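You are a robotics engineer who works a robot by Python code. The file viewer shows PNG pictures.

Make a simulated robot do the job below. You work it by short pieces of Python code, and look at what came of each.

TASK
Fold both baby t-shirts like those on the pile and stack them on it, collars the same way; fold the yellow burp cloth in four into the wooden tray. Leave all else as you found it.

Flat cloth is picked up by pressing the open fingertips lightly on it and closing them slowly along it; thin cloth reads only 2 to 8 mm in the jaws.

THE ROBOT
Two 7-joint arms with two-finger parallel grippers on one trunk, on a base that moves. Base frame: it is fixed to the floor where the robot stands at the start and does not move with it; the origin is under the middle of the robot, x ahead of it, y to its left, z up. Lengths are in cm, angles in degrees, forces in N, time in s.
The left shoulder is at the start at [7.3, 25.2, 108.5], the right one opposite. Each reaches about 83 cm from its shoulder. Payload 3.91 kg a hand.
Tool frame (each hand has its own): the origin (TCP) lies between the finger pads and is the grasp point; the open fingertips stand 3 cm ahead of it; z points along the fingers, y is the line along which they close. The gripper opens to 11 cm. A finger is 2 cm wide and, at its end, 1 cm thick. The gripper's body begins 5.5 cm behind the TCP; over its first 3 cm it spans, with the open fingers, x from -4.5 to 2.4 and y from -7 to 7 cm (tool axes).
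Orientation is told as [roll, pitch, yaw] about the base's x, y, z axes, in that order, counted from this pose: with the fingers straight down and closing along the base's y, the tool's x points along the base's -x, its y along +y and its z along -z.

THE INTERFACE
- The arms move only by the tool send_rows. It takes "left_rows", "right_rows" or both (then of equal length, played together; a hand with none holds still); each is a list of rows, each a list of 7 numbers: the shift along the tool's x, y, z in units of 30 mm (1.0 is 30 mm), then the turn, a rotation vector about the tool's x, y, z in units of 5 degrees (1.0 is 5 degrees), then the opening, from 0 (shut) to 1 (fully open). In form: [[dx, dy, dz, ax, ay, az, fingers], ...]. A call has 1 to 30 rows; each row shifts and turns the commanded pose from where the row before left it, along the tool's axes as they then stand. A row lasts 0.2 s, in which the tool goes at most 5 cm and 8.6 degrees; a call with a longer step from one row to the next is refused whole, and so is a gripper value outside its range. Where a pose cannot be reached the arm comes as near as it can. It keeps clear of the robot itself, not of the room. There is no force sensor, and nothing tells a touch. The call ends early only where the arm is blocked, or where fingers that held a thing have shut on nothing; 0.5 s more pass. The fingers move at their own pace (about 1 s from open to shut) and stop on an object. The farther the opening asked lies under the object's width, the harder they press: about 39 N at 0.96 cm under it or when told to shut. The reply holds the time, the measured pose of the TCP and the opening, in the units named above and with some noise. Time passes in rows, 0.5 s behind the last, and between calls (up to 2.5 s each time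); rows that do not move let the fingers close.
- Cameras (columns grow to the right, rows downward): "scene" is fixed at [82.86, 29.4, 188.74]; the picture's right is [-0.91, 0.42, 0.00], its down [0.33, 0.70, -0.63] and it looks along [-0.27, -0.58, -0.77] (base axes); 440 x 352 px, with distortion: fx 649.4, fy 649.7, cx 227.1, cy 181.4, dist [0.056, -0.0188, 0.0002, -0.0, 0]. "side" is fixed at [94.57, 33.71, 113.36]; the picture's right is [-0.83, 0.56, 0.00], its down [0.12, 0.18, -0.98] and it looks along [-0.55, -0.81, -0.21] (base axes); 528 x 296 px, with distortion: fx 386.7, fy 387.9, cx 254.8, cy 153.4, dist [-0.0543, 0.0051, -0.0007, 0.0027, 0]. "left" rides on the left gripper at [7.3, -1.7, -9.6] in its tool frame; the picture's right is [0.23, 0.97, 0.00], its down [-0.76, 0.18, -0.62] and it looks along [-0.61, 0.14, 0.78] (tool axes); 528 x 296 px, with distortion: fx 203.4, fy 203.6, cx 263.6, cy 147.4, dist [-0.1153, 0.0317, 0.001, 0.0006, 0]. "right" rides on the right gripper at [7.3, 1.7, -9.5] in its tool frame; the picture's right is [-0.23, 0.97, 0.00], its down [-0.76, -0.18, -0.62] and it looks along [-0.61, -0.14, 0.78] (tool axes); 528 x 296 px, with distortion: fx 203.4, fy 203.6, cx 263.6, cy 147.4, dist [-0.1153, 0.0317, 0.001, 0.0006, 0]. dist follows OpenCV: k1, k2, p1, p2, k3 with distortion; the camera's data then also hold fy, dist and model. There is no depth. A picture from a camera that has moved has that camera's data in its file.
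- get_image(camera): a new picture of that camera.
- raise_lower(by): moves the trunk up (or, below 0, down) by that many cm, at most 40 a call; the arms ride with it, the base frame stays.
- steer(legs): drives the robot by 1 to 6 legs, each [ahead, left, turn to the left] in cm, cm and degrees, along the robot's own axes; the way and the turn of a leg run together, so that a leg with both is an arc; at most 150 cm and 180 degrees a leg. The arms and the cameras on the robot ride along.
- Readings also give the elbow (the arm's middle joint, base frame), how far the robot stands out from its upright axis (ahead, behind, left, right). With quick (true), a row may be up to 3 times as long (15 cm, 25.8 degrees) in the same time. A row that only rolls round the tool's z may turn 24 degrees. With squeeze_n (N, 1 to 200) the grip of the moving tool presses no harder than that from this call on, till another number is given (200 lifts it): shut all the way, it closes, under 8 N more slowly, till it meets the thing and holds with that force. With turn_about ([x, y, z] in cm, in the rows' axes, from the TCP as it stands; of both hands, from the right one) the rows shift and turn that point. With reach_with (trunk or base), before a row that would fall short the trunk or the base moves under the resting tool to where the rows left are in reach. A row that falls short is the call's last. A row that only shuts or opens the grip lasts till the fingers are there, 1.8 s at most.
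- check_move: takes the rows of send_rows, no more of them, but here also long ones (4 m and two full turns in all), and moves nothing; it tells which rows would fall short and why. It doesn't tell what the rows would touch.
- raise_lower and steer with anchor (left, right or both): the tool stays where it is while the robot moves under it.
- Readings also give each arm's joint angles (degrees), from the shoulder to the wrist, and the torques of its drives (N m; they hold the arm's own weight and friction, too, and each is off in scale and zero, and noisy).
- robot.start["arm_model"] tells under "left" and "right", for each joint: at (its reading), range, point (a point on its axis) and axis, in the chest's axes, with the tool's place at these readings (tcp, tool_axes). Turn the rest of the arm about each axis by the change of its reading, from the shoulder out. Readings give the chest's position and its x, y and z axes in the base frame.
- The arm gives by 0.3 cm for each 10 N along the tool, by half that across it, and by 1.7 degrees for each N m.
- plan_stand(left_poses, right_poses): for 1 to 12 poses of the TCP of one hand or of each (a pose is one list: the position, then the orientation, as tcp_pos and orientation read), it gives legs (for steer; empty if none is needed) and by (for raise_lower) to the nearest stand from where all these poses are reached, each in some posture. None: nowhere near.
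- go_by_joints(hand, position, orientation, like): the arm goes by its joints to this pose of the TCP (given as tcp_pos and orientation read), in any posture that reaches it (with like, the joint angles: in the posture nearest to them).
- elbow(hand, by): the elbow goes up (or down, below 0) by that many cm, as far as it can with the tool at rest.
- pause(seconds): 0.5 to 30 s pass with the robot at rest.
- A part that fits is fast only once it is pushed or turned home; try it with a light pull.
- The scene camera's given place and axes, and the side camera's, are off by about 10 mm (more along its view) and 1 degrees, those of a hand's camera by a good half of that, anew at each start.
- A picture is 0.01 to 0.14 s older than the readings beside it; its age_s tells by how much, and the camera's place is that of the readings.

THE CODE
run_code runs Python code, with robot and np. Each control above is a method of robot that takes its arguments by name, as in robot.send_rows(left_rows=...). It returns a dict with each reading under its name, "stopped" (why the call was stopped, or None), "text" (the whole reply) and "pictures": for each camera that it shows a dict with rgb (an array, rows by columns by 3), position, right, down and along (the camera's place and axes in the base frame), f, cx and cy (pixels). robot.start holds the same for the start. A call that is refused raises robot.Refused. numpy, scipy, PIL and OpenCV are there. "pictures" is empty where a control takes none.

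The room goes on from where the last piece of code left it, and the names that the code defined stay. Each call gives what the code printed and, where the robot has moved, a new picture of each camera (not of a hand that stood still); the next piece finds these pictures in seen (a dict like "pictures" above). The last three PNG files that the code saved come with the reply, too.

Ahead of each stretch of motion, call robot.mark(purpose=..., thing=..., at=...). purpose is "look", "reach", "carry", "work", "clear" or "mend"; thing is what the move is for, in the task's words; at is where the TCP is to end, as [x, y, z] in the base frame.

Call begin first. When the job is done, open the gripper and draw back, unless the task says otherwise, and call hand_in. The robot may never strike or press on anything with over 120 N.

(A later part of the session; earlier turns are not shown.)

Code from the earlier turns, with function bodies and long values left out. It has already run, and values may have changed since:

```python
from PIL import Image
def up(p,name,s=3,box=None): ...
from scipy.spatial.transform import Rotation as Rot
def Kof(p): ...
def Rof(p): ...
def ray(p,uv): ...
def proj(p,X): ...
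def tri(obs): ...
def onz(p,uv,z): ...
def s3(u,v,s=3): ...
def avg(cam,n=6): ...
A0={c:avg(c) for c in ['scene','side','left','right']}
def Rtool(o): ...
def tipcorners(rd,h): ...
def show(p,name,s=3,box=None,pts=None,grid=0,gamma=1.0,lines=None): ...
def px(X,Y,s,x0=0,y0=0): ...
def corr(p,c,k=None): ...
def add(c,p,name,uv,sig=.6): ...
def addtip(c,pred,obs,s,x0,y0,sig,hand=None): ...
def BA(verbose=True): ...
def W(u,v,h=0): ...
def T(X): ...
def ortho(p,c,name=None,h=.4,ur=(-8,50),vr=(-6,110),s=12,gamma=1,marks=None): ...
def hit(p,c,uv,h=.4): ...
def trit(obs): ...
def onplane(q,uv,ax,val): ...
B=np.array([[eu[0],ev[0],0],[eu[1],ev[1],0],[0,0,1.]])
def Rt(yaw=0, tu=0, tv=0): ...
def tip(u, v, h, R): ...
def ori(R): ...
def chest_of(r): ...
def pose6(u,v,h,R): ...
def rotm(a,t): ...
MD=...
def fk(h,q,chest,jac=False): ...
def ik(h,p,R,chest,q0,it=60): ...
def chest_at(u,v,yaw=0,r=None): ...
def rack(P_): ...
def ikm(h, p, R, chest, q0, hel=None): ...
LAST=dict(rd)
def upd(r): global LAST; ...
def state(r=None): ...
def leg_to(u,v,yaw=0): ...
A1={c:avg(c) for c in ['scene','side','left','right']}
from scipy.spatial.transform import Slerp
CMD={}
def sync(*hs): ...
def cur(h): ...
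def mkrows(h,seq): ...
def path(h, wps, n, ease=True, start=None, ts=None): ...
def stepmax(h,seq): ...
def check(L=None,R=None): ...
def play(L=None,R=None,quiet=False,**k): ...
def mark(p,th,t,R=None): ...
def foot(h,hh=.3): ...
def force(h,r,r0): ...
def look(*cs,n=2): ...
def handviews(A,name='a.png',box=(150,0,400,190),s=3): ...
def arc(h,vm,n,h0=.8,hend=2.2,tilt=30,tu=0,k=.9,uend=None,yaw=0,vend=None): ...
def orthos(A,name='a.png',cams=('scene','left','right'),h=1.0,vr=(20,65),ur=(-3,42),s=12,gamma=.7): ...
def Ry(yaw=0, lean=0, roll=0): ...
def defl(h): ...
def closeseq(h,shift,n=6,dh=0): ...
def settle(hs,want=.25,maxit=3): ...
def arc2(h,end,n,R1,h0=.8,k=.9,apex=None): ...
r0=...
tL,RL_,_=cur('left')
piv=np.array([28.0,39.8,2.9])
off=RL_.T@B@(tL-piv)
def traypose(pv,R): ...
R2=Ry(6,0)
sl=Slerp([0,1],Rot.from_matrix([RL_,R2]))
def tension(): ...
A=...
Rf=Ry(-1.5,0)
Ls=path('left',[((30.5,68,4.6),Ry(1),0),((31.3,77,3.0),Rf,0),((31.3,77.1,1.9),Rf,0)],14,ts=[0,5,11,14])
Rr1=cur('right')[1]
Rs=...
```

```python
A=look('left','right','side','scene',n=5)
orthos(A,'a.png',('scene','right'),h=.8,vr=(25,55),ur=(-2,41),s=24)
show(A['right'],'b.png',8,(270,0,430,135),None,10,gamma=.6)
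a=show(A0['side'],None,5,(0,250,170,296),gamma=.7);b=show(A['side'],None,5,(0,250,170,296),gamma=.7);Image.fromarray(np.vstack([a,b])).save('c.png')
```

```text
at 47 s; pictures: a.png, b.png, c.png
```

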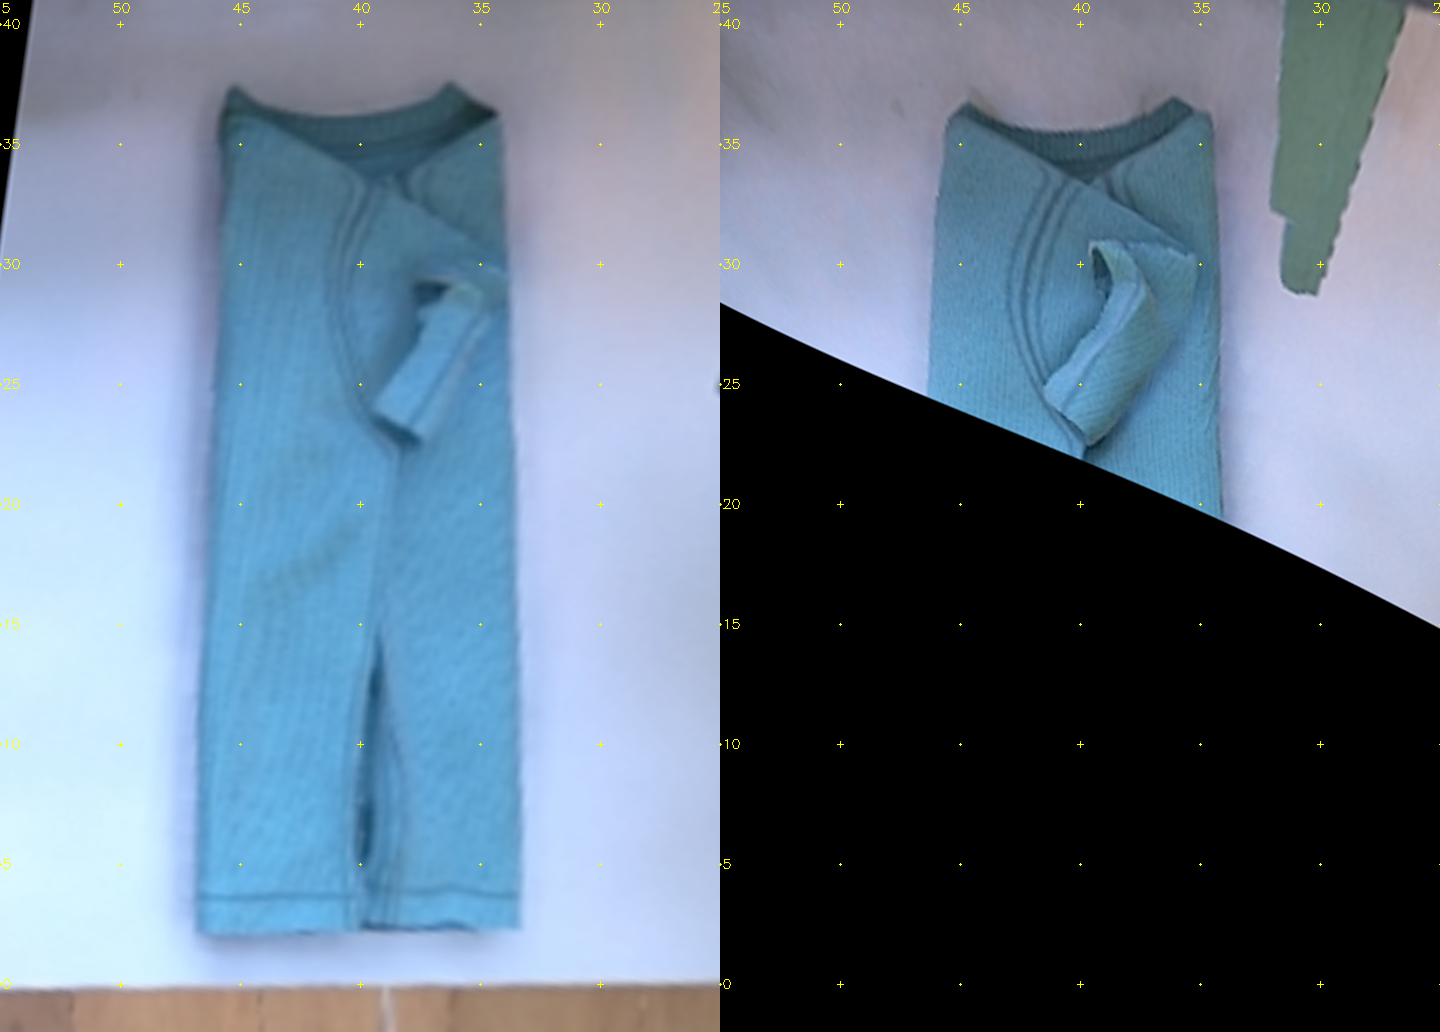

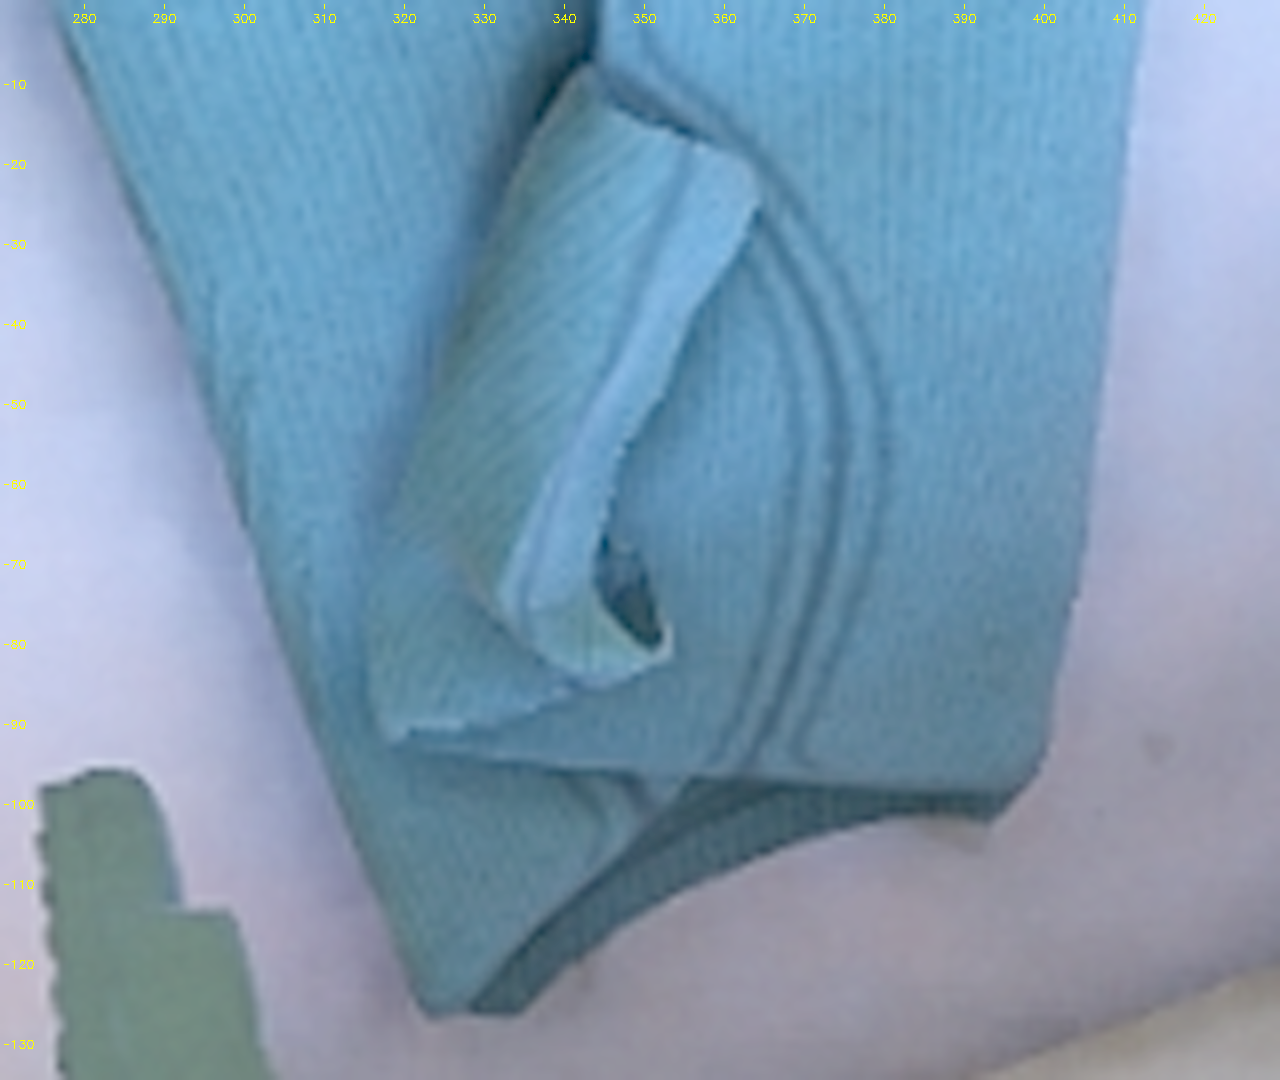

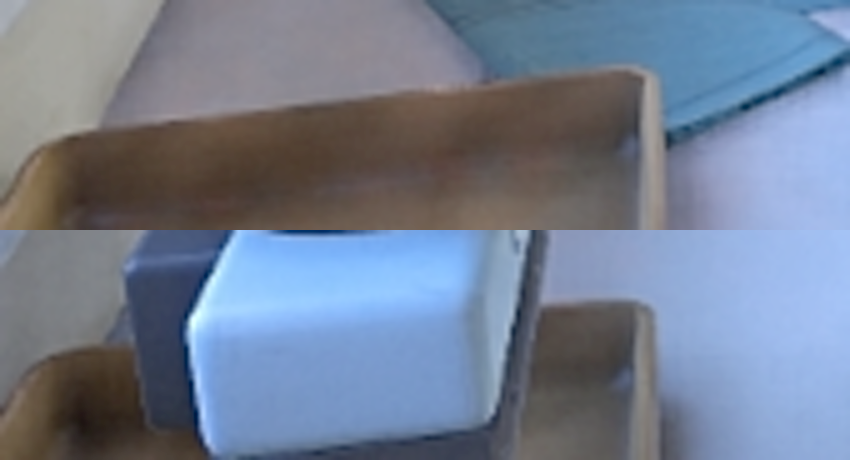

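```python
Rh=Ry(90,0,-6)
Ls=path('left',[((31.3,77.1,1.9),Rf,2.2),((31,76.8,6.5),Rf,2.6),((21,64,13),Ry(-40),4.2)],23,ts=[0,3,8,23])
Rs=path('right',[((9,37,7),Ry(65,3,-2),3.3),((3.7,39.8,2.6),Rh,3.3),((3.65,39.8,.7),Rh,3.3)],23,ts=[0,14,20,23])
if check(Ls,Rs):
    mark('reach','teal baby t-shirt',Rs[-1][0],Rh);play(Ls,Rs)
    A=look('left','right');handviews(A,box=(130,0,420,190))
```

```text
left 23 step (np.float64(1.6), np.float64(3.2))
right 23 step (np.float64(1.8), np.float64(6.7))
check: every row is in reach
left tip [20.93 64.05 13.02] ori(table) [  0.    0.1 -40. ] w 4.19 elb [ 5. 90. 31.] q [128, 41, -87, 104, -83, 97, -157]
right tip [ 3.62 39.88  1.12] ori(table) [-5.9  0.  89.9] w 3.21 elb [10. 10. 27.] q [120, 22, -99, 133, 78, -86, 23]
base [-29.3  45.1] 0.4 chest [26.28, -19.6, 109.91] t 52.5 stopped None rack 20
err {'left': [-0.06, 0.05, 0.02], 'right': [-0.03, 0.08, 0.42]}
at 52 s; pictures: scene, right, left, side, a.png
```

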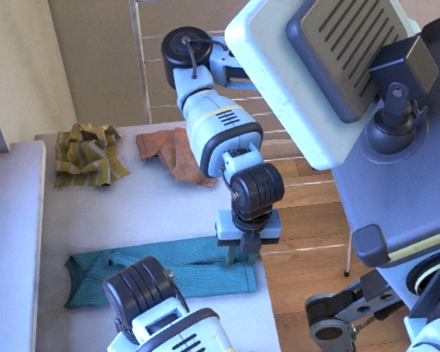

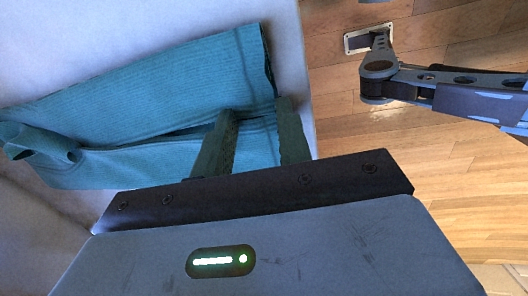

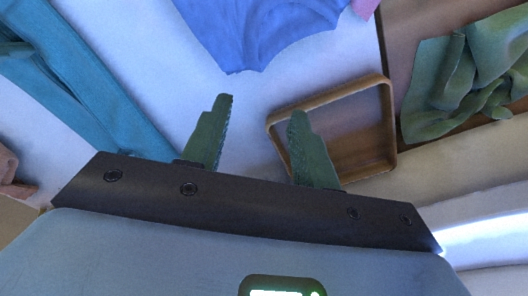

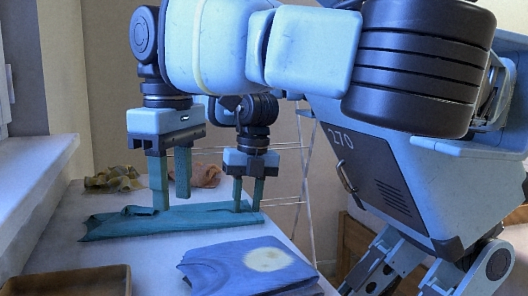

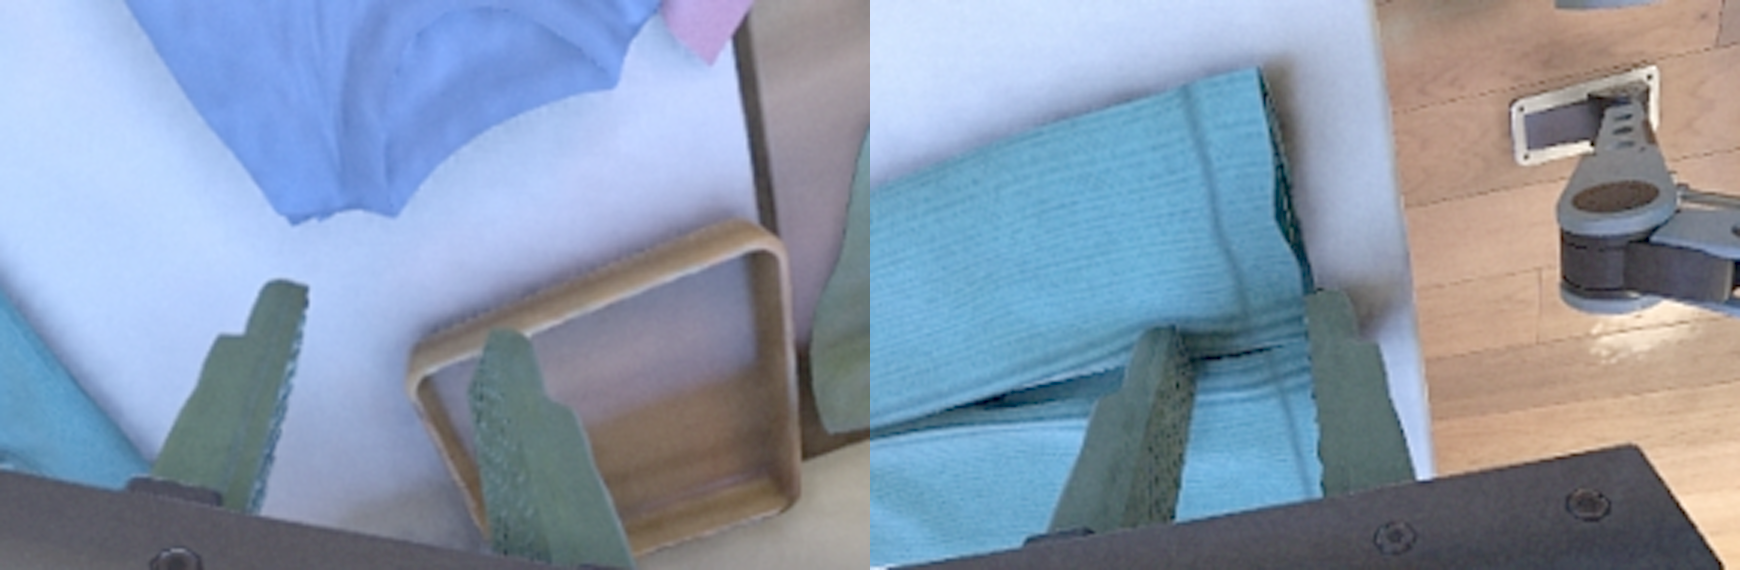

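```python
CMD['right']=(CMD['right'][0],CMD['right'][1],3.2)
r=play(None,closeseq('right',-1.3,6,.17))
A=look('right');handviews(A,box=(130,0,420,190),s=4)
Rs=path('right',[((3,39.2,3.5),Ry(92,0,-3),0),((-4,36,5),Ry(98,0,0),0)],10)
check(None,Rs)
ch=chest_of(LAST)
for u,v,yw in[(12,40,-90),(12,38,-82),(14,38,-82),(10,40,-85)]:
    q,e,pts,m=ikm('left',tip(u,v,1,Ry(yw)),Ry(yw),ch,LAST['left_joint angles']);print(u,v,yw,q.round(),round(e,2),round(m))
```

```text
left tip [20.97 64.11 13.02] ori(table) [  0.    0.1 -40. ] w 4.19 elb [ 5. 90. 31.] q [128, 41, -87, 104, -83, 97, -157]
right tip [ 4.82 39.92  1.06] ori(table) [-6.2 -0.2 90.3] w 0.27 elb [10. 10. 27.] q [120, 23, -99, 132, 77, -86, 20]
base [-29.3  45.1] 0.4 chest [26.29, -19.58, 109.9] t 54.1 stopped None rack 20
err {'left': [-0.03, 0.11, 0.02], 'right': [-0.13, 0.11, 0.19]}
right 10 step (np.float64(1.3), np.float64(1.3))
check: right hand would fall short: row 9, 10 (row 9: joint 4 at its end (1 is at the shoulder); short by 1.1 cm and 1.0 degrees; the last pose is in reach with the trunk moved by 10.0 cm; with reach_with the robot looks for a place from which the rows are in reach)
12 40 -90 [ 124.    5. -102.  101.  -90.   78. -172.] 0.41 0
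12 38 -82 [ 121.    2.  -99.   96.  -90.   81. -168.] 0.0 4
14 38 -82 [ 121.    1.  -98.   92.  -90.   82. -172.] 0.0 0
10 40 -85 [ 123.    5. -100.  103.  -90.   80. -167.] 0.0 5
at 54 s; pictures: scene, right, side, a.png
```

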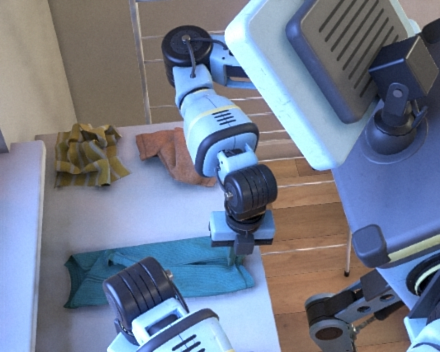

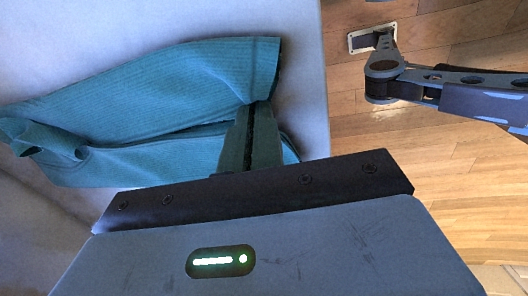

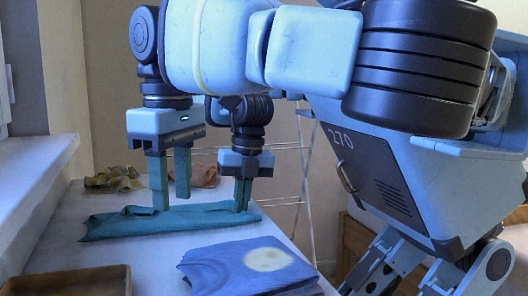

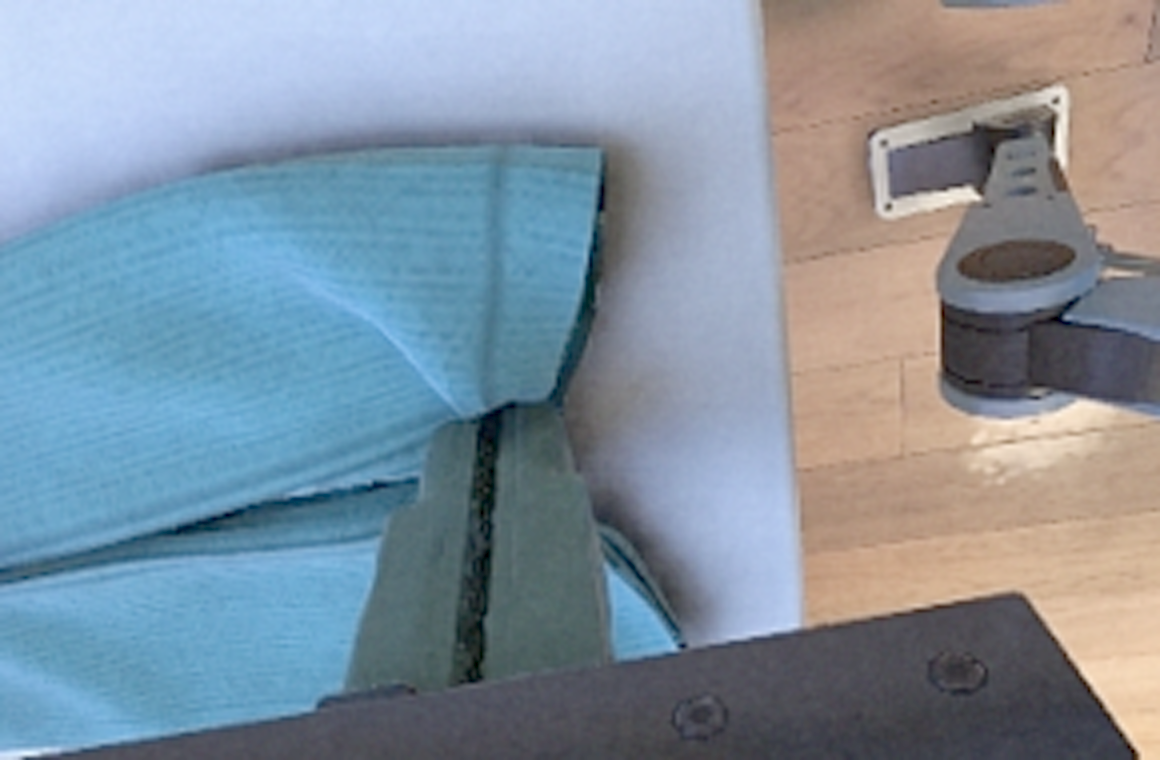

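```python
mark('work','teal baby t-shirt',(2.5,38.8,5),Ry(92,0,5))
play(None,path('right',[((2.8,38.9,5),Ry(92,0,4),0)],5))
A=look('right','side',n=4);show(A['right'],'a.png',6,(130,10,360,190),gamma=.6);show(A['side'],'b.png',10,(170,160,290,245),gamma=.6)
```

```text
left tip [21.   64.12 13.01] ori(table) [ -0.1   0.2 -40. ] w 4.19 elb [ 5. 90. 31.] q [128, 41, -87, 104, -83, 97, -157]
right tip [ 2.8  38.97  4.94] ori(table) [ 3.9  0.2 91.9] w 0.25 elb [10.  9. 28.] q [121, 25, -92, 130, 93, -87, 13]
base [-29.3  45.1] 0.4 chest [26.33, -19.6, 109.9] t 55.4 stopped None rack 18
err {'left': [0.01, 0.11, 0.01], 'right': [-0.0, 0.08, -0.06]}
at 56 s; pictures: scene, right, side, a.png, b.png
```

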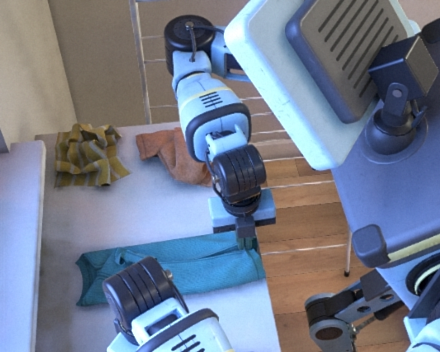

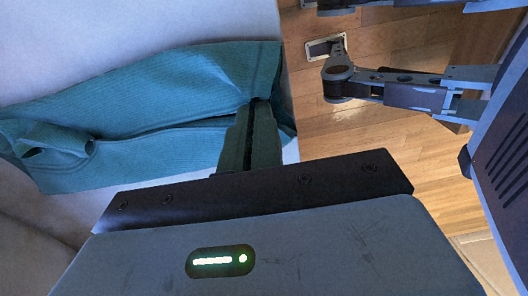

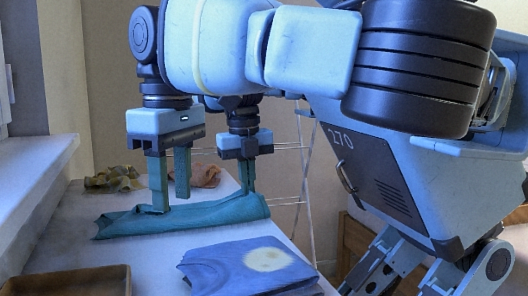

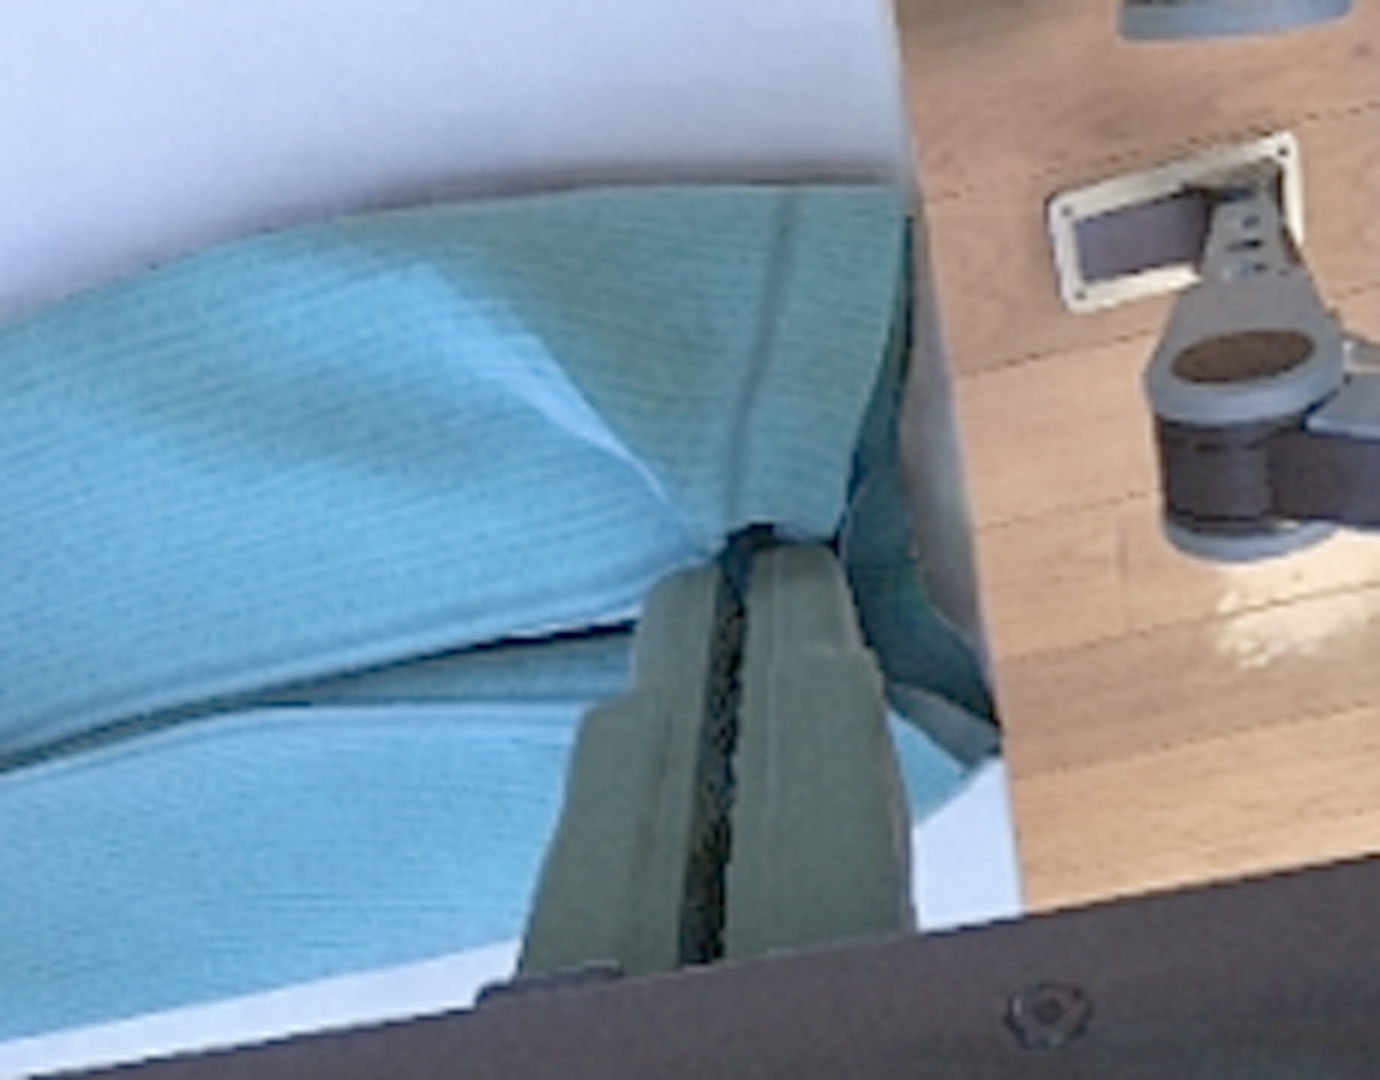

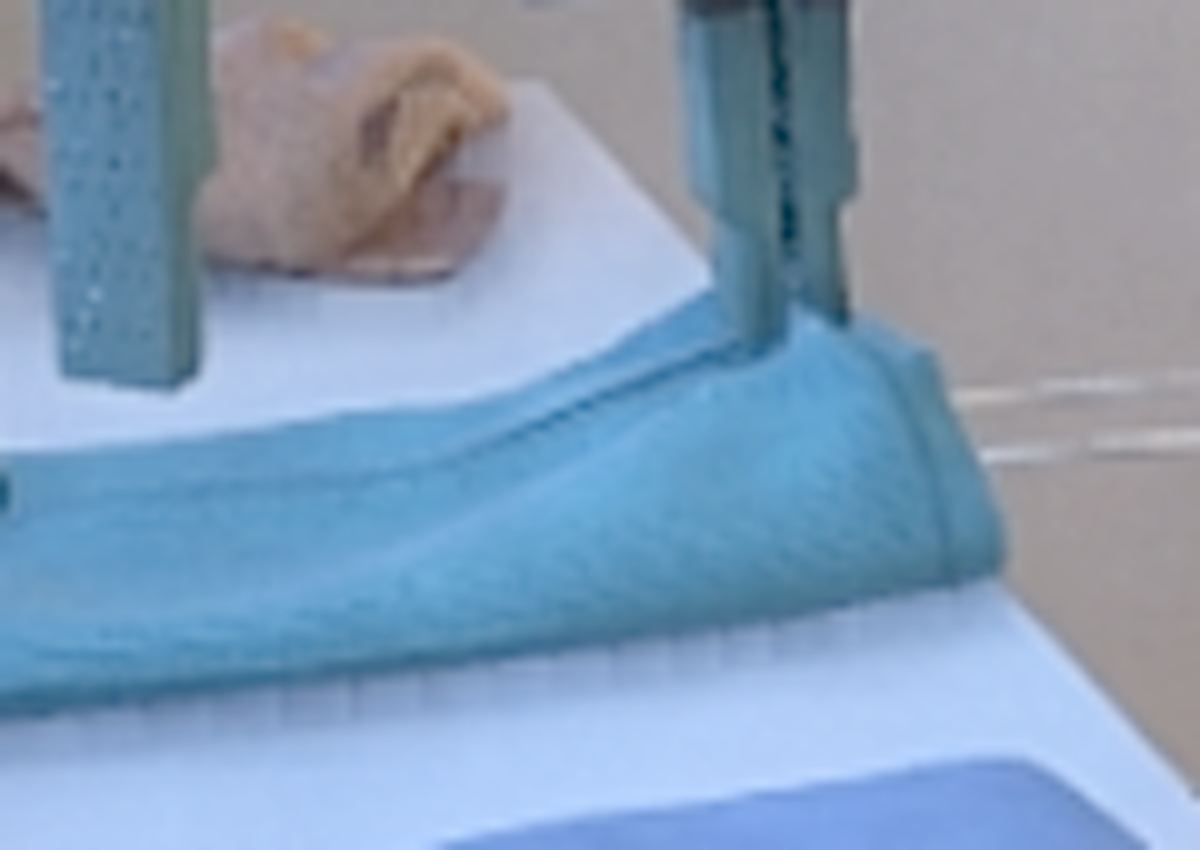

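```python
R1=Ry(90,0,12)
Rs=path('right',[((-.8,39.7,1.6),R1,0)],7)
Rs+=path('right',[((-.8,39.7,1.8),R1,3),((-1.5,39.7,6),R1,4)],8,start=Rs[-1],ts=[0,4,8])
if check(None,Rs):
    mark('mend','teal baby t-shirt',(-.8,39.7,1.6),R1);play(None,Rs)
    A=look('right','side','scene',n=4);show(A['right'],'a.png',5,(130,10,380,190),gamma=.6);show(A['side'],'b.png',10,(190,170,310,255),gamma=.6)
    orthos(A,'c.png',('scene','right'),h=.8,vr=(25,55),ur=(-8,41),s=18)
```

```text
right 15 step (np.float64(1.4), np.float64(1.5))
check: every row is in reach
left tip [20.99 64.11 13.  ] ori(table) [ -0.1   0.2 -40. ] w 4.19 elb [ 5. 90. 31.] q [129, 41, -88, 104, -82, 96, -157]
right tip [-1.48 39.77  5.96] ori(table) [11.8  0.1 90.1] w 3.86 elb [10. 10. 28.] q [121, 23, -90, 132, 102, -86, 18]
base [-29.3  45.1] 0.4 chest [26.37, -19.62, 109.57] t 59.1 stopped None rack 19
err {'left': [0.0, 0.11, 0.0], 'right': [0.01, 0.08, -0.03]}
at 59 s; pictures: scene, right, side, a.png, b.png, c.png
```

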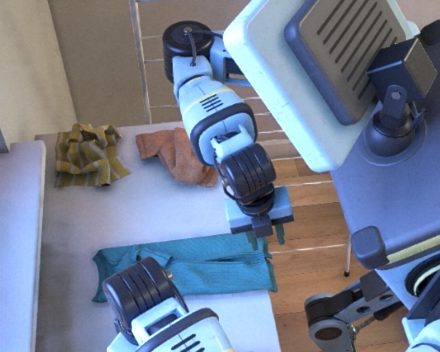

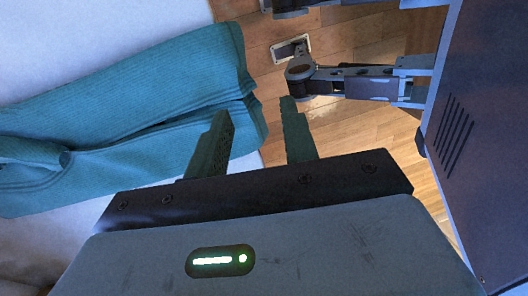

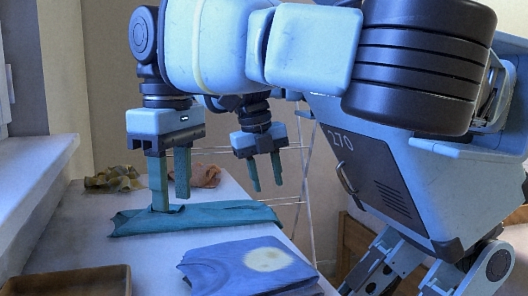

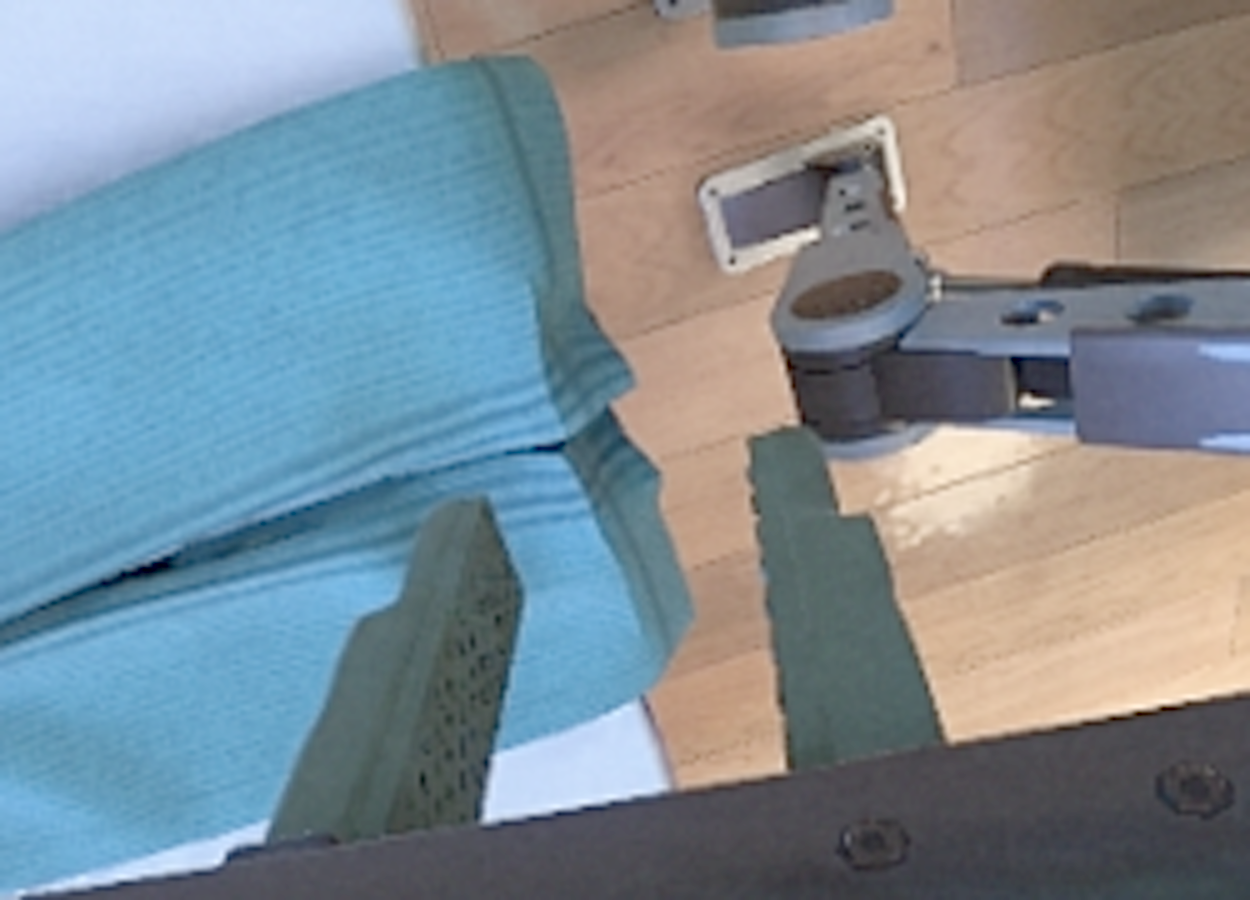

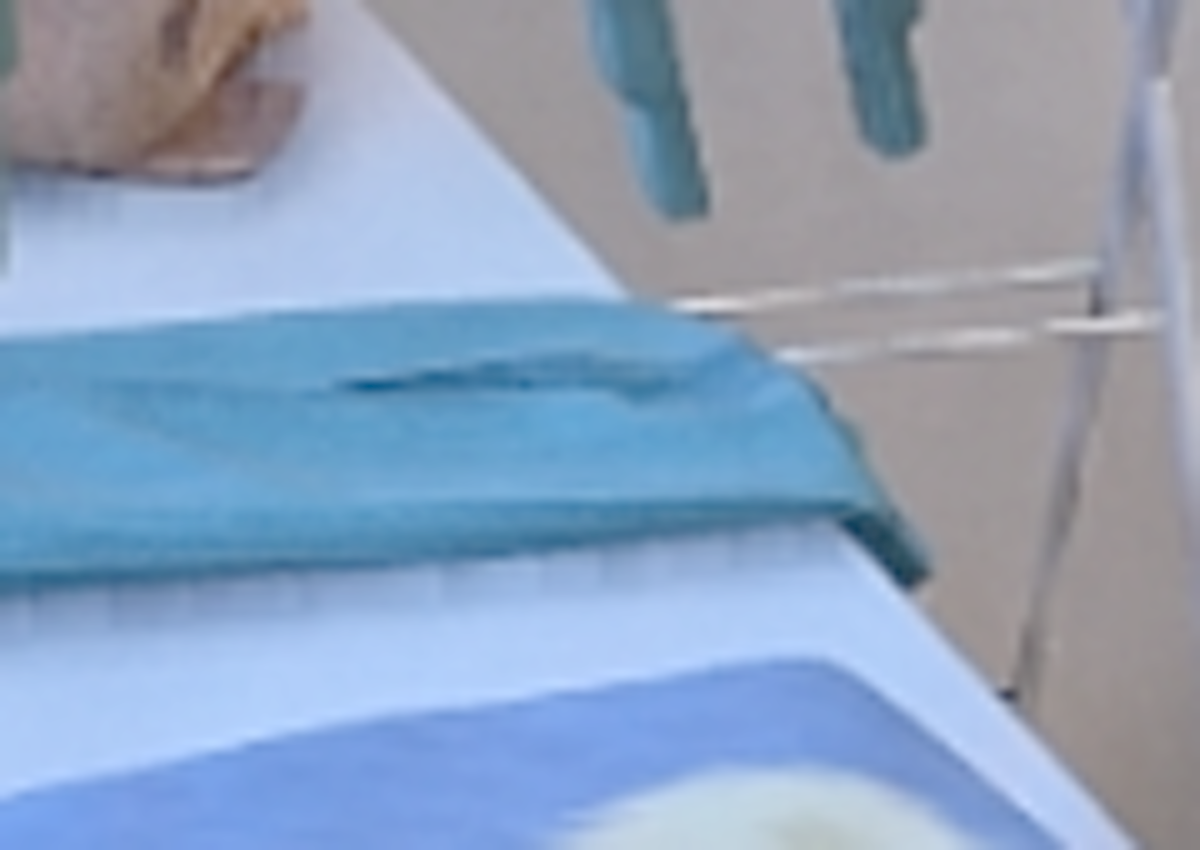

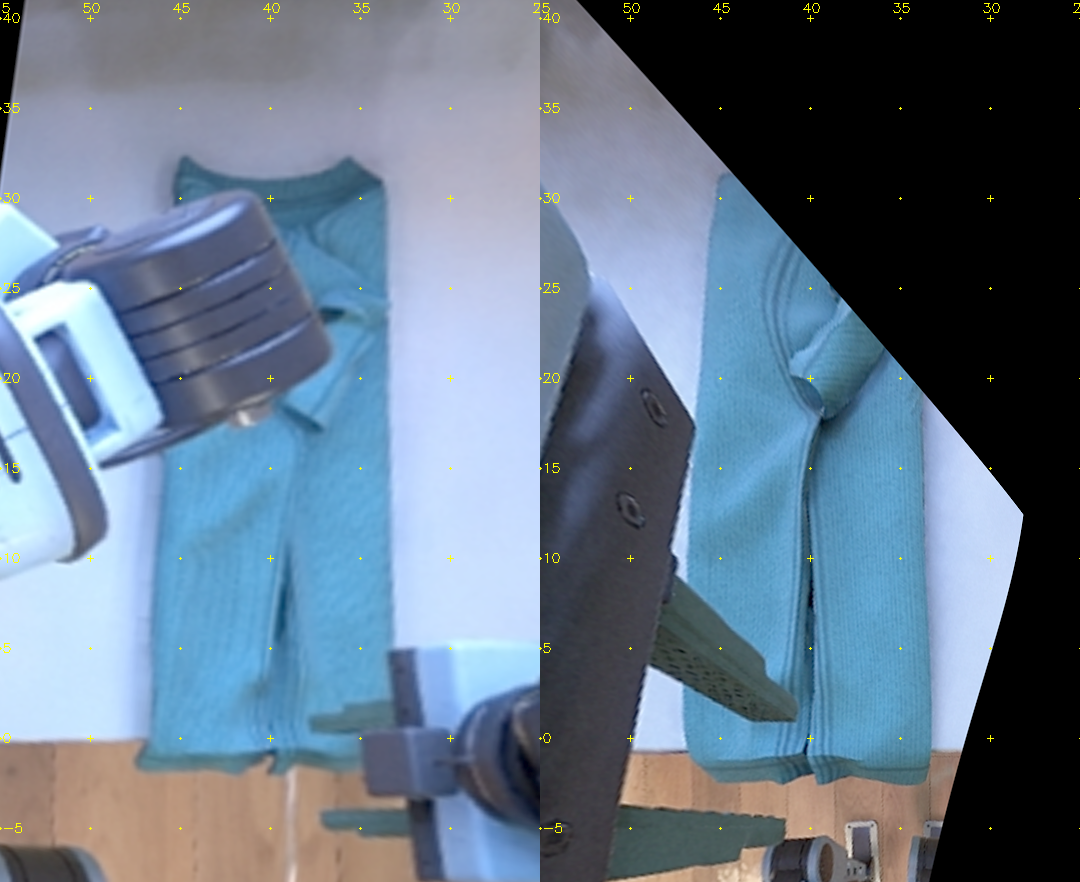

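```python
mark('reach','teal baby t-shirt',(-3.5,39.8,0),Ry(90,0,-85))
r=upd(robot.steer(legs=[leg_to(-46,50)]));sync();state()
Rc=Ry(90,0,-85)
Rs=path('right',[((-11,41,3),Ry(90,0,-50),5.2),((-4,39.8,-.2),Rc,6.2)],17,ts=[0,10,17])
ch=chest_of(LAST);q=LAST['right_joint angles']
for t,R,w in Rs[1::3]:
    q,e,pts=ik('right',tip(*t,R),R,ch,q);print(q.round(),round(e,2),T(pts[3]).round(),round(rack(pts[3])))
if check(None,Rs):
    play(None,Rs);A=look('right','side','scene',n=4);show(corr(A['right'],'right'),'a.png',4,(60,0,400,200),gamma=.6,lines=[[W(-.4,v,.3) for v in range(30,70,3)],[W(-.4,v,-1.7) for v in range(30,70,3)]]);show(A['side'],'b.png',8,(200,170,360,275),None,10,gamma=.6)
```

```text
left tip [ 4.45 68.83 13.02] ori(table) [ -0.    0.1 -40.3] w 4.19 elb [-12.  95.  31.] q [129, 41, -88, 104, -82, 96, -157]
right tip [-18.2   44.64   5.97] ori(table) [11.8  0.1 89.8] w 3.86 elb [-7. 15. 28.] q [121, 23, -90, 132, 102, -86, 18]
base [-45.8  50.1] -0.1 chest [12.04, -9.8, 109.61] t 60.9 stopped None rack 24
[123.  23. -92. 136.  95. -87.  23.] 0.0 [-7. 15. 29.] 23
[127.  21. -98. 144.  77. -90.  35.] 0.68 [-7. 16. 30.] 24
[ 128.   14. -112.  144.   52. -103.   49.] 4.99 [-6. 20. 30.] 27
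[ 129.   -0. -133.  144.   32. -115.   66.] 3.21 [-5. 27. 30.] 35
[ 133.  -22. -147.  140.   35. -115.   91.] 3.78 [-9. 39. 31.] 45
[ 128.  -23. -147.  132.   32. -115.   93.] 9.43 [-9. 39. 28.] 47
right 17 step (np.float64(1.2), np.float64(7.7))
check: right hand would fall short: row 6, 7, 8, 9, 10, 11, 12, 13, 14, 15, 16, 17 (row 6: joint 4 at its end (1 is at the shoulder); short by 0.7 cm and 6.0 degrees; another posture of the arm reaches the last pose; with reach_with the robot looks for a place from which the rows are in reach)
at 61 s; pictures: scene, right, left, side
```

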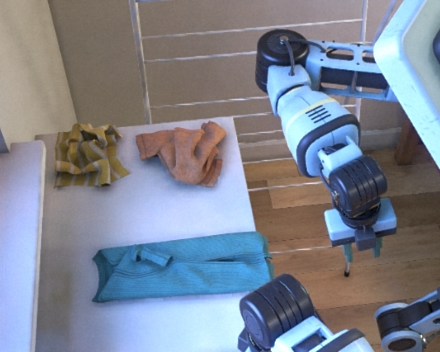

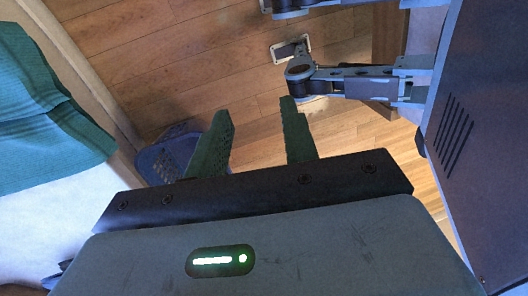

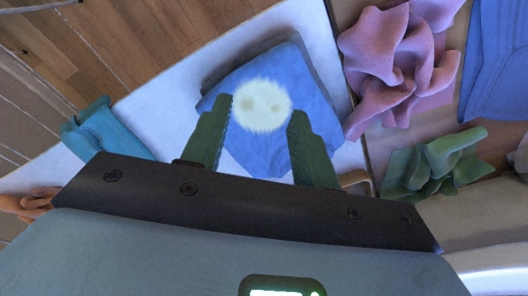

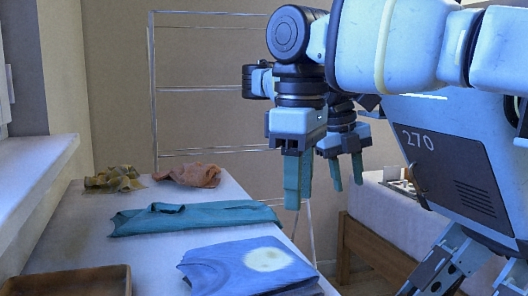

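```python
ch=chest_of(LAST)
def best(h,t,R,ch,n=25,seed=0,flt=None):
    rg=MD[h][5];rs=np.random.RandomState(seed);out=[]
    for i in range(n):
        q0=rg[:,0]+(rg[:,1]-rg[:,0])*(.15+.7*rs.rand(7))
        q,e,pts,m=ikm(h,tip(*t,R),R,ch,q0)
        if e<.1 and not any(np.abs(q-o[0]).max()<20 for o in out): out.append((q,m,T(pts[3])))
    return sorted(out,key=lambda o:-o[1])
for q,m,el in best('right',(-1.5,39.8,0),Ry(90,0,-82),ch)[:8]: print(q.round(),round(m),el.round())
def follow(h,keys,q,ch,n=3):
    prev=keys[0]
    for k in keys[1:]:
        for t,R,w in path(h,[(k[0],k[1],0)],n,False,(prev[0],prev[1],0)):
            q,e,pts,m=ikm(h,tip(*t,R),R,ch,q);print(np.round(t),q.round(),round(e,1),'m',round(m),T(pts[3]).round())
        prev=k
    return q
```

```text
[  7.   2. -33. 131. 121.  38. 135.] 13 [-50.  25.  -4.]
[  7.   2. -33. 131. -59. -38. -45.] 13 [-50.  25.  -4.]
[ 21.  19. -48. 131. -61. -59. -30.] 13 [-42.  16.  -5.]
[ 46.  32. -73. 131. -55. -82. -14.] 13 [-30.  10.  -1.]
[  90.   28. -118.  131.  144.  112. -166.] 3 [-13.  12.  11.]
at 61 s; pictures: none, as the robot has not moved
```

```python
Rc=Ry(90,0,-82)
def cm(h,keys):
    t=robot.check_move(**{h+'_rows':mkrows(h,[(np.array(k[0],float),k[1],k[2] if len(k)>2 else 0) for k in keys])})['text'];print(t)
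k1=[((-13,43,0),Ry(90,0,0)),((-9,42,-4),Ry(90,0,-20)),((-7,41,-5),Ry(90,0,-42)),((-5.5,40.3,-3.5),Ry(90,0,-62)),((-4,39.8,-.2),Rc),((-1.3,39.8,0),Rc)]
cm('right',k1)
k2=[((-2,39.8,2),Ry(90,0,-60)),((-4,39.8,3),Ry(90,0,-30)),((-8,39.8,3),Ry(90,0,-10)),((-18,39.8,4),Ry(90,0,10)),((-12,39.8,13),Ry(90,0,10)),((0,39.8,16),Ry(90,0,10)),((12,39.8,3),Ry(90,0,15))]
cm('right',k1+k2)
q=follow('right',[cur('right')[:2]]+k1+k2,LAST['right_joint angles'],ch,1)
```

```text
every row is in reach
every row is in reach
[-13.  43.   0.] [117.  27. -97. 132.  81. -86.  16.] 0.0 m 12 [-8. 13. 25.]
[-9. 42. -4.] [ 114.   26. -107.  136.   52.  -88.   24.] 0.0 m 8 [-8. 13. 23.]
[-7. 41. -5.] [ 118.   17. -126.  139.   27.  -97.   43.] 0.0 m 5 [-6. 17. 24.]
[-6. 40. -4.] [ 40.  27. -67. 137. -39. -90. -27.] 0.0 m 7 [-33.  12.  -3.]
[-4. 40. -0.] [ 41.  32. -73. 133. -60. -82. -16.] 0.0 m 11 [-32.  10.  -2.]
[-1. 40.  0.] [ 43.  31. -69. 130. -56. -79. -16.] 0.0 m 14 [-31.  10.  -2.]
[-2. 40.  2.] [ 34.  14. -48. 141. -31. -90. -50.] 0.0 m 3 [-35.  19.  -5.]
[-4. 40.  3.] [  33.  -23.  -26.  139.  -35. -115.  -92.] 0.3 m 0 [-34.  39.  -3.]
[-8. 40.  3.] [  26.  -23.  -28.  140.  -37. -115.  -92.] 3.6 m 0 [-38.  39.  -3.]
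[-18.  40.   4.] [   8.  -23.  -42.  144.  -53. -115.  -92.] 7.8 m 0 [-48.  40.  -1.]
[-12.  40.  13.] [  24.  -23.  -39.  144.  -51. -115.  -94.] 10.6 m 0 [-40.  40.  -3.]
[ 0. 40. 16.] [  55.  -23.  -16.  121.  -29. -115.  -91.] 10.0 m 0 [-24.  39.   1.]
[12. 40.  3.] [ 110.  -23.   51.   23.  -54. -115.  -85.] 3.4 m 0 [-7. 36. 23.]
at 61 s; pictures: scene, side
```

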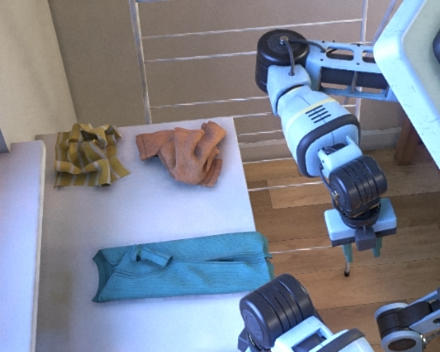

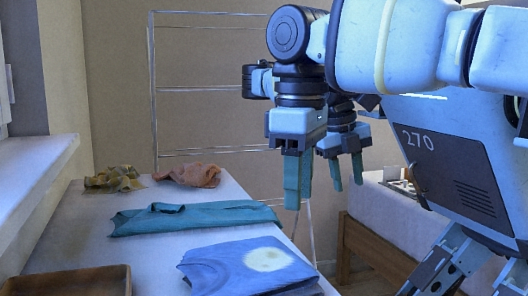

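```python
kk=[((-13.5,43,0),Ry(90,0,0),4.4),((-10,42,-3.8),Ry(90,0,-20),5),((-8,41,-4.8),Ry(90,0,-42),5.5),((-6.5,40.3,-3.2),Ry(90,0,-62),6),((-4.5,39.8,-.2),Rc,6.2)]
Rs=path('right',kk,18)
if check(None,Rs):
    play(None,Rs);A=look('right','side','scene',n=4);show(corr(A['right'],'right'),'a.png',4,(60,0,400,200),None,20,gamma=.6,lines=[[W(-.4,v,.3) for v in range(30,70,3)],[W(-.4,v,-1.7) for v in range(30,70,3)]]);show(A['side'],'b.png',8,(200,170,360,275),None,10,gamma=.6)
```

```text
right 18 step (np.float64(2.1), np.float64(6.8))
check: right hand would fall short: row 15, 16, 17, 18 (row 15: joint 3, 6 at its end (1 is at the shoulder); short by 0.4 cm and 4.0 degrees; another posture of the arm reaches the last pose; with reach_with the robot looks for a place from which the rows are in reach)
at 61 s; pictures: scene, side
```

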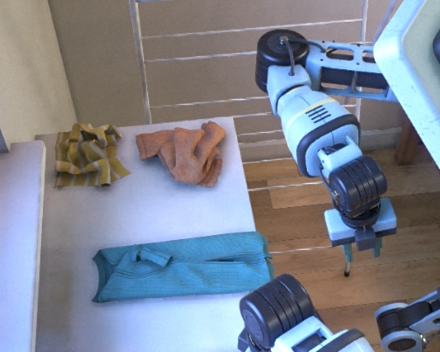

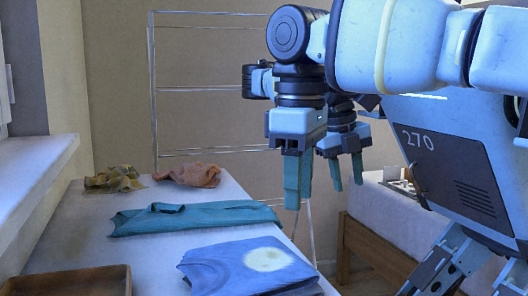

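```python
tpre=(-6.5,39.8,-.2)
qg,e,pts,m=ikm('right',tip(*tpre,Rc),Rc,ch,[62,36,-90,133,-50,-95,-5],hel=3);print(qg.round(),e,m,T(pts[3]).round())
def sweep(h,q0,q1,ch,n=9):
    for s in np.linspace(0,1,n):
        p,R,pts=fk(h,np.array(q0)*(1-s)+np.array(q1)*s,ch);print(T(p+3*R[:,2]).round(),'z',(B.T@R[:,2]).round(2),'y',(B.T@R[:,1]).round(2),'el',T(pts[3]).round(),'wr',T(pts[5]).round(),round(rack(pts[3])))
sweep('right',LAST['right_joint angles'],qg,ch)
```

```text
[ 47.  33. -83. 134. -62. -90. -12.] 0.003126858594956213 9.550761891821253 [-30.   9.  -1.]
[-18.  45.   6.] z [-0.2  -0.   -0.98] y [-0.98  0.    0.2 ] el [-7. 15. 28.] wr [-14.  45.  28.] 24
[-14.  47.   2.] z [-0.02  0.11 -0.99] y [-1.   -0.05  0.01] el [-7. 14. 22.] wr [-14.  44.  24.] 25
[-10.  48.  -1.] z [ 0.17  0.21 -0.96] y [-0.98 -0.06 -0.19] el [-9. 13. 18.] wr [-14.  43.  20.] 26
[-7. 49. -3.] z [ 0.37  0.27 -0.89] y [-0.92 -0.03 -0.39] el [-11.  12.  13.] wr [-15.  43.  17.] 27
[-5. 49. -4.] z [ 0.55  0.29 -0.79] y [-0.82  0.01 -0.57] el [-14.  12.   9.] wr [-17.  42.  13.] 28
[-3. 47. -4.] z [ 0.71  0.26 -0.65] y [-0.68  0.05 -0.73] el [-17.  11.   6.] wr [-19.  42.  10.] 29
[-3. 45. -4.] z [ 0.85  0.19 -0.5 ] y [-0.52  0.07 -0.85] el [-21.  11.   3.] wr [-22.  41.   7.] 29
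[-4. 43. -2.] z [ 0.94  0.1  -0.32] y [-0.33  0.06 -0.94] el [-26.  10.   1.] wr [-25.  40.   5.] 29
[-6. 40. -0.] z [ 0.99 -0.   -0.14] y [-0.14  0.   -0.99] el [-30.   9.  -1.] wr [-28.  40.   3.] 29
at 61 s; pictures: none, as the robot has not moved
```

```python
def goj(h,t,R,q):
    r=upd(robot.go_by_joints(hand=h,position=[float(x) for x in tip(*t,R)],orientation=[float(x) for x in ori(R)],like=[float(x) for x in q]));sync(h);state();return r
tpre=(-9.5,39.8,-.2)
qg,e,pts,m=ikm('right',tip(*tpre,Rc),Rc,ch,qg,hel=3);print(qg.round(),e,m,T(pts[3]).round());sweep('right',LAST['right_joint angles'],qg,ch,7)
goj('right',tpre,Rc,qg)
Rs=path('right',[((-4.2,39.8,-.2),Rc,6.2)],5)
if check(None,Rs):
    play(None,Rs);A=look('right','side','scene',n=4);show(corr(A['right'],'right'),'a.png',4,(60,0,400,200),None,20,gamma=.6,lines=[[W(-.4,v,.3) for v in range(30,70,3)],[W(-.4,v,-1.7) for v in range(30,70,3)]]);show(A['side'],'b.png',8,(200,170,360,275),None,10,gamma=.6)
```

```text
[ 41.  33. -84. 136. -68. -90. -14.] 0.0034377928350881205 7.76106198424722 [-33.   9.  -2.]
[-18.  45.   6.] z [-0.2  -0.   -0.98] y [-0.98  0.    0.2 ] el [-7. 15. 28.] wr [-14.  45.  28.] 24
[-13.  47.   0.] z [ 0.04  0.15 -0.99] y [-1.   -0.06 -0.05] el [-8. 14. 20.] wr [-14.  44.  22.] 26
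[-9. 49. -3.] z [ 0.3   0.26 -0.92] y [-0.94 -0.05 -0.32] el [-11.  13.  14.] wr [-16.  43.  17.] 27
[-6. 49. -5.] z [ 0.55  0.3  -0.78] y [-0.82  0.   -0.57] el [-15.  12.   8.] wr [-18.  42.  12.] 29
[-5. 47. -5.] z [ 0.76  0.26 -0.6 ] y [-0.63  0.06 -0.77] el [-20.  11.   3.] wr [-22.  41.   8.] 30
[-6. 44. -3.] z [ 0.91  0.14 -0.38] y [-0.39  0.06 -0.92] el [-26.  10.   0.] wr [-26.  41.   5.] 30
[-9. 40. -0.] z [ 0.99 -0.   -0.14] y [-0.14  0.   -0.99] el [-33.   9.  -2.] wr [-31.  40.   3.] 30
left tip [ 4.47 68.81 12.97] ori(table) [ -0.1   0.2 -40.3] w 4.19 elb [-12.  95.  31.] q [129, 41, -88, 104, -82, 96, -157]
right tip [-9.54 39.82 -0.21] ori(table) [-81.9   0.2  90. ] w 3.86 elb [-35.  10.  -2.] q [38, 33, -81, 136, -69, -87, -15]
base [-45.8  50.2] -0.1 chest [12.06, -9.81, 109.64] t 65.9 stopped None rack 30
right 5 step (np.float64(1.3), np.float64(0.1))
check: every row is in reach
left tip [ 4.46 68.81 12.99] ori(table) [ -0.1   0.2 -40.3] w 4.19 elb [-12.  95.  31.] q [129, 41, -88, 104, -82, 96, -157]
right tip [-4.22 39.77 -0.16] ori(table) [-82.1  -0.1  89.9] w 6.16 elb [-31.  10.  -2.] q [43, 32, -75, 133, -60, -84, -14]
base [-45.8  50.2] -0.1 chest [12.06, -9.81, 109.62] t 67.3 stopped None rack 30
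err {'left': [0.02, -0.02, -0.03], 'right': [-0.02, -0.02, 0.03]}
at 67 s; pictures: scene, right, side, a.png, b.png
```

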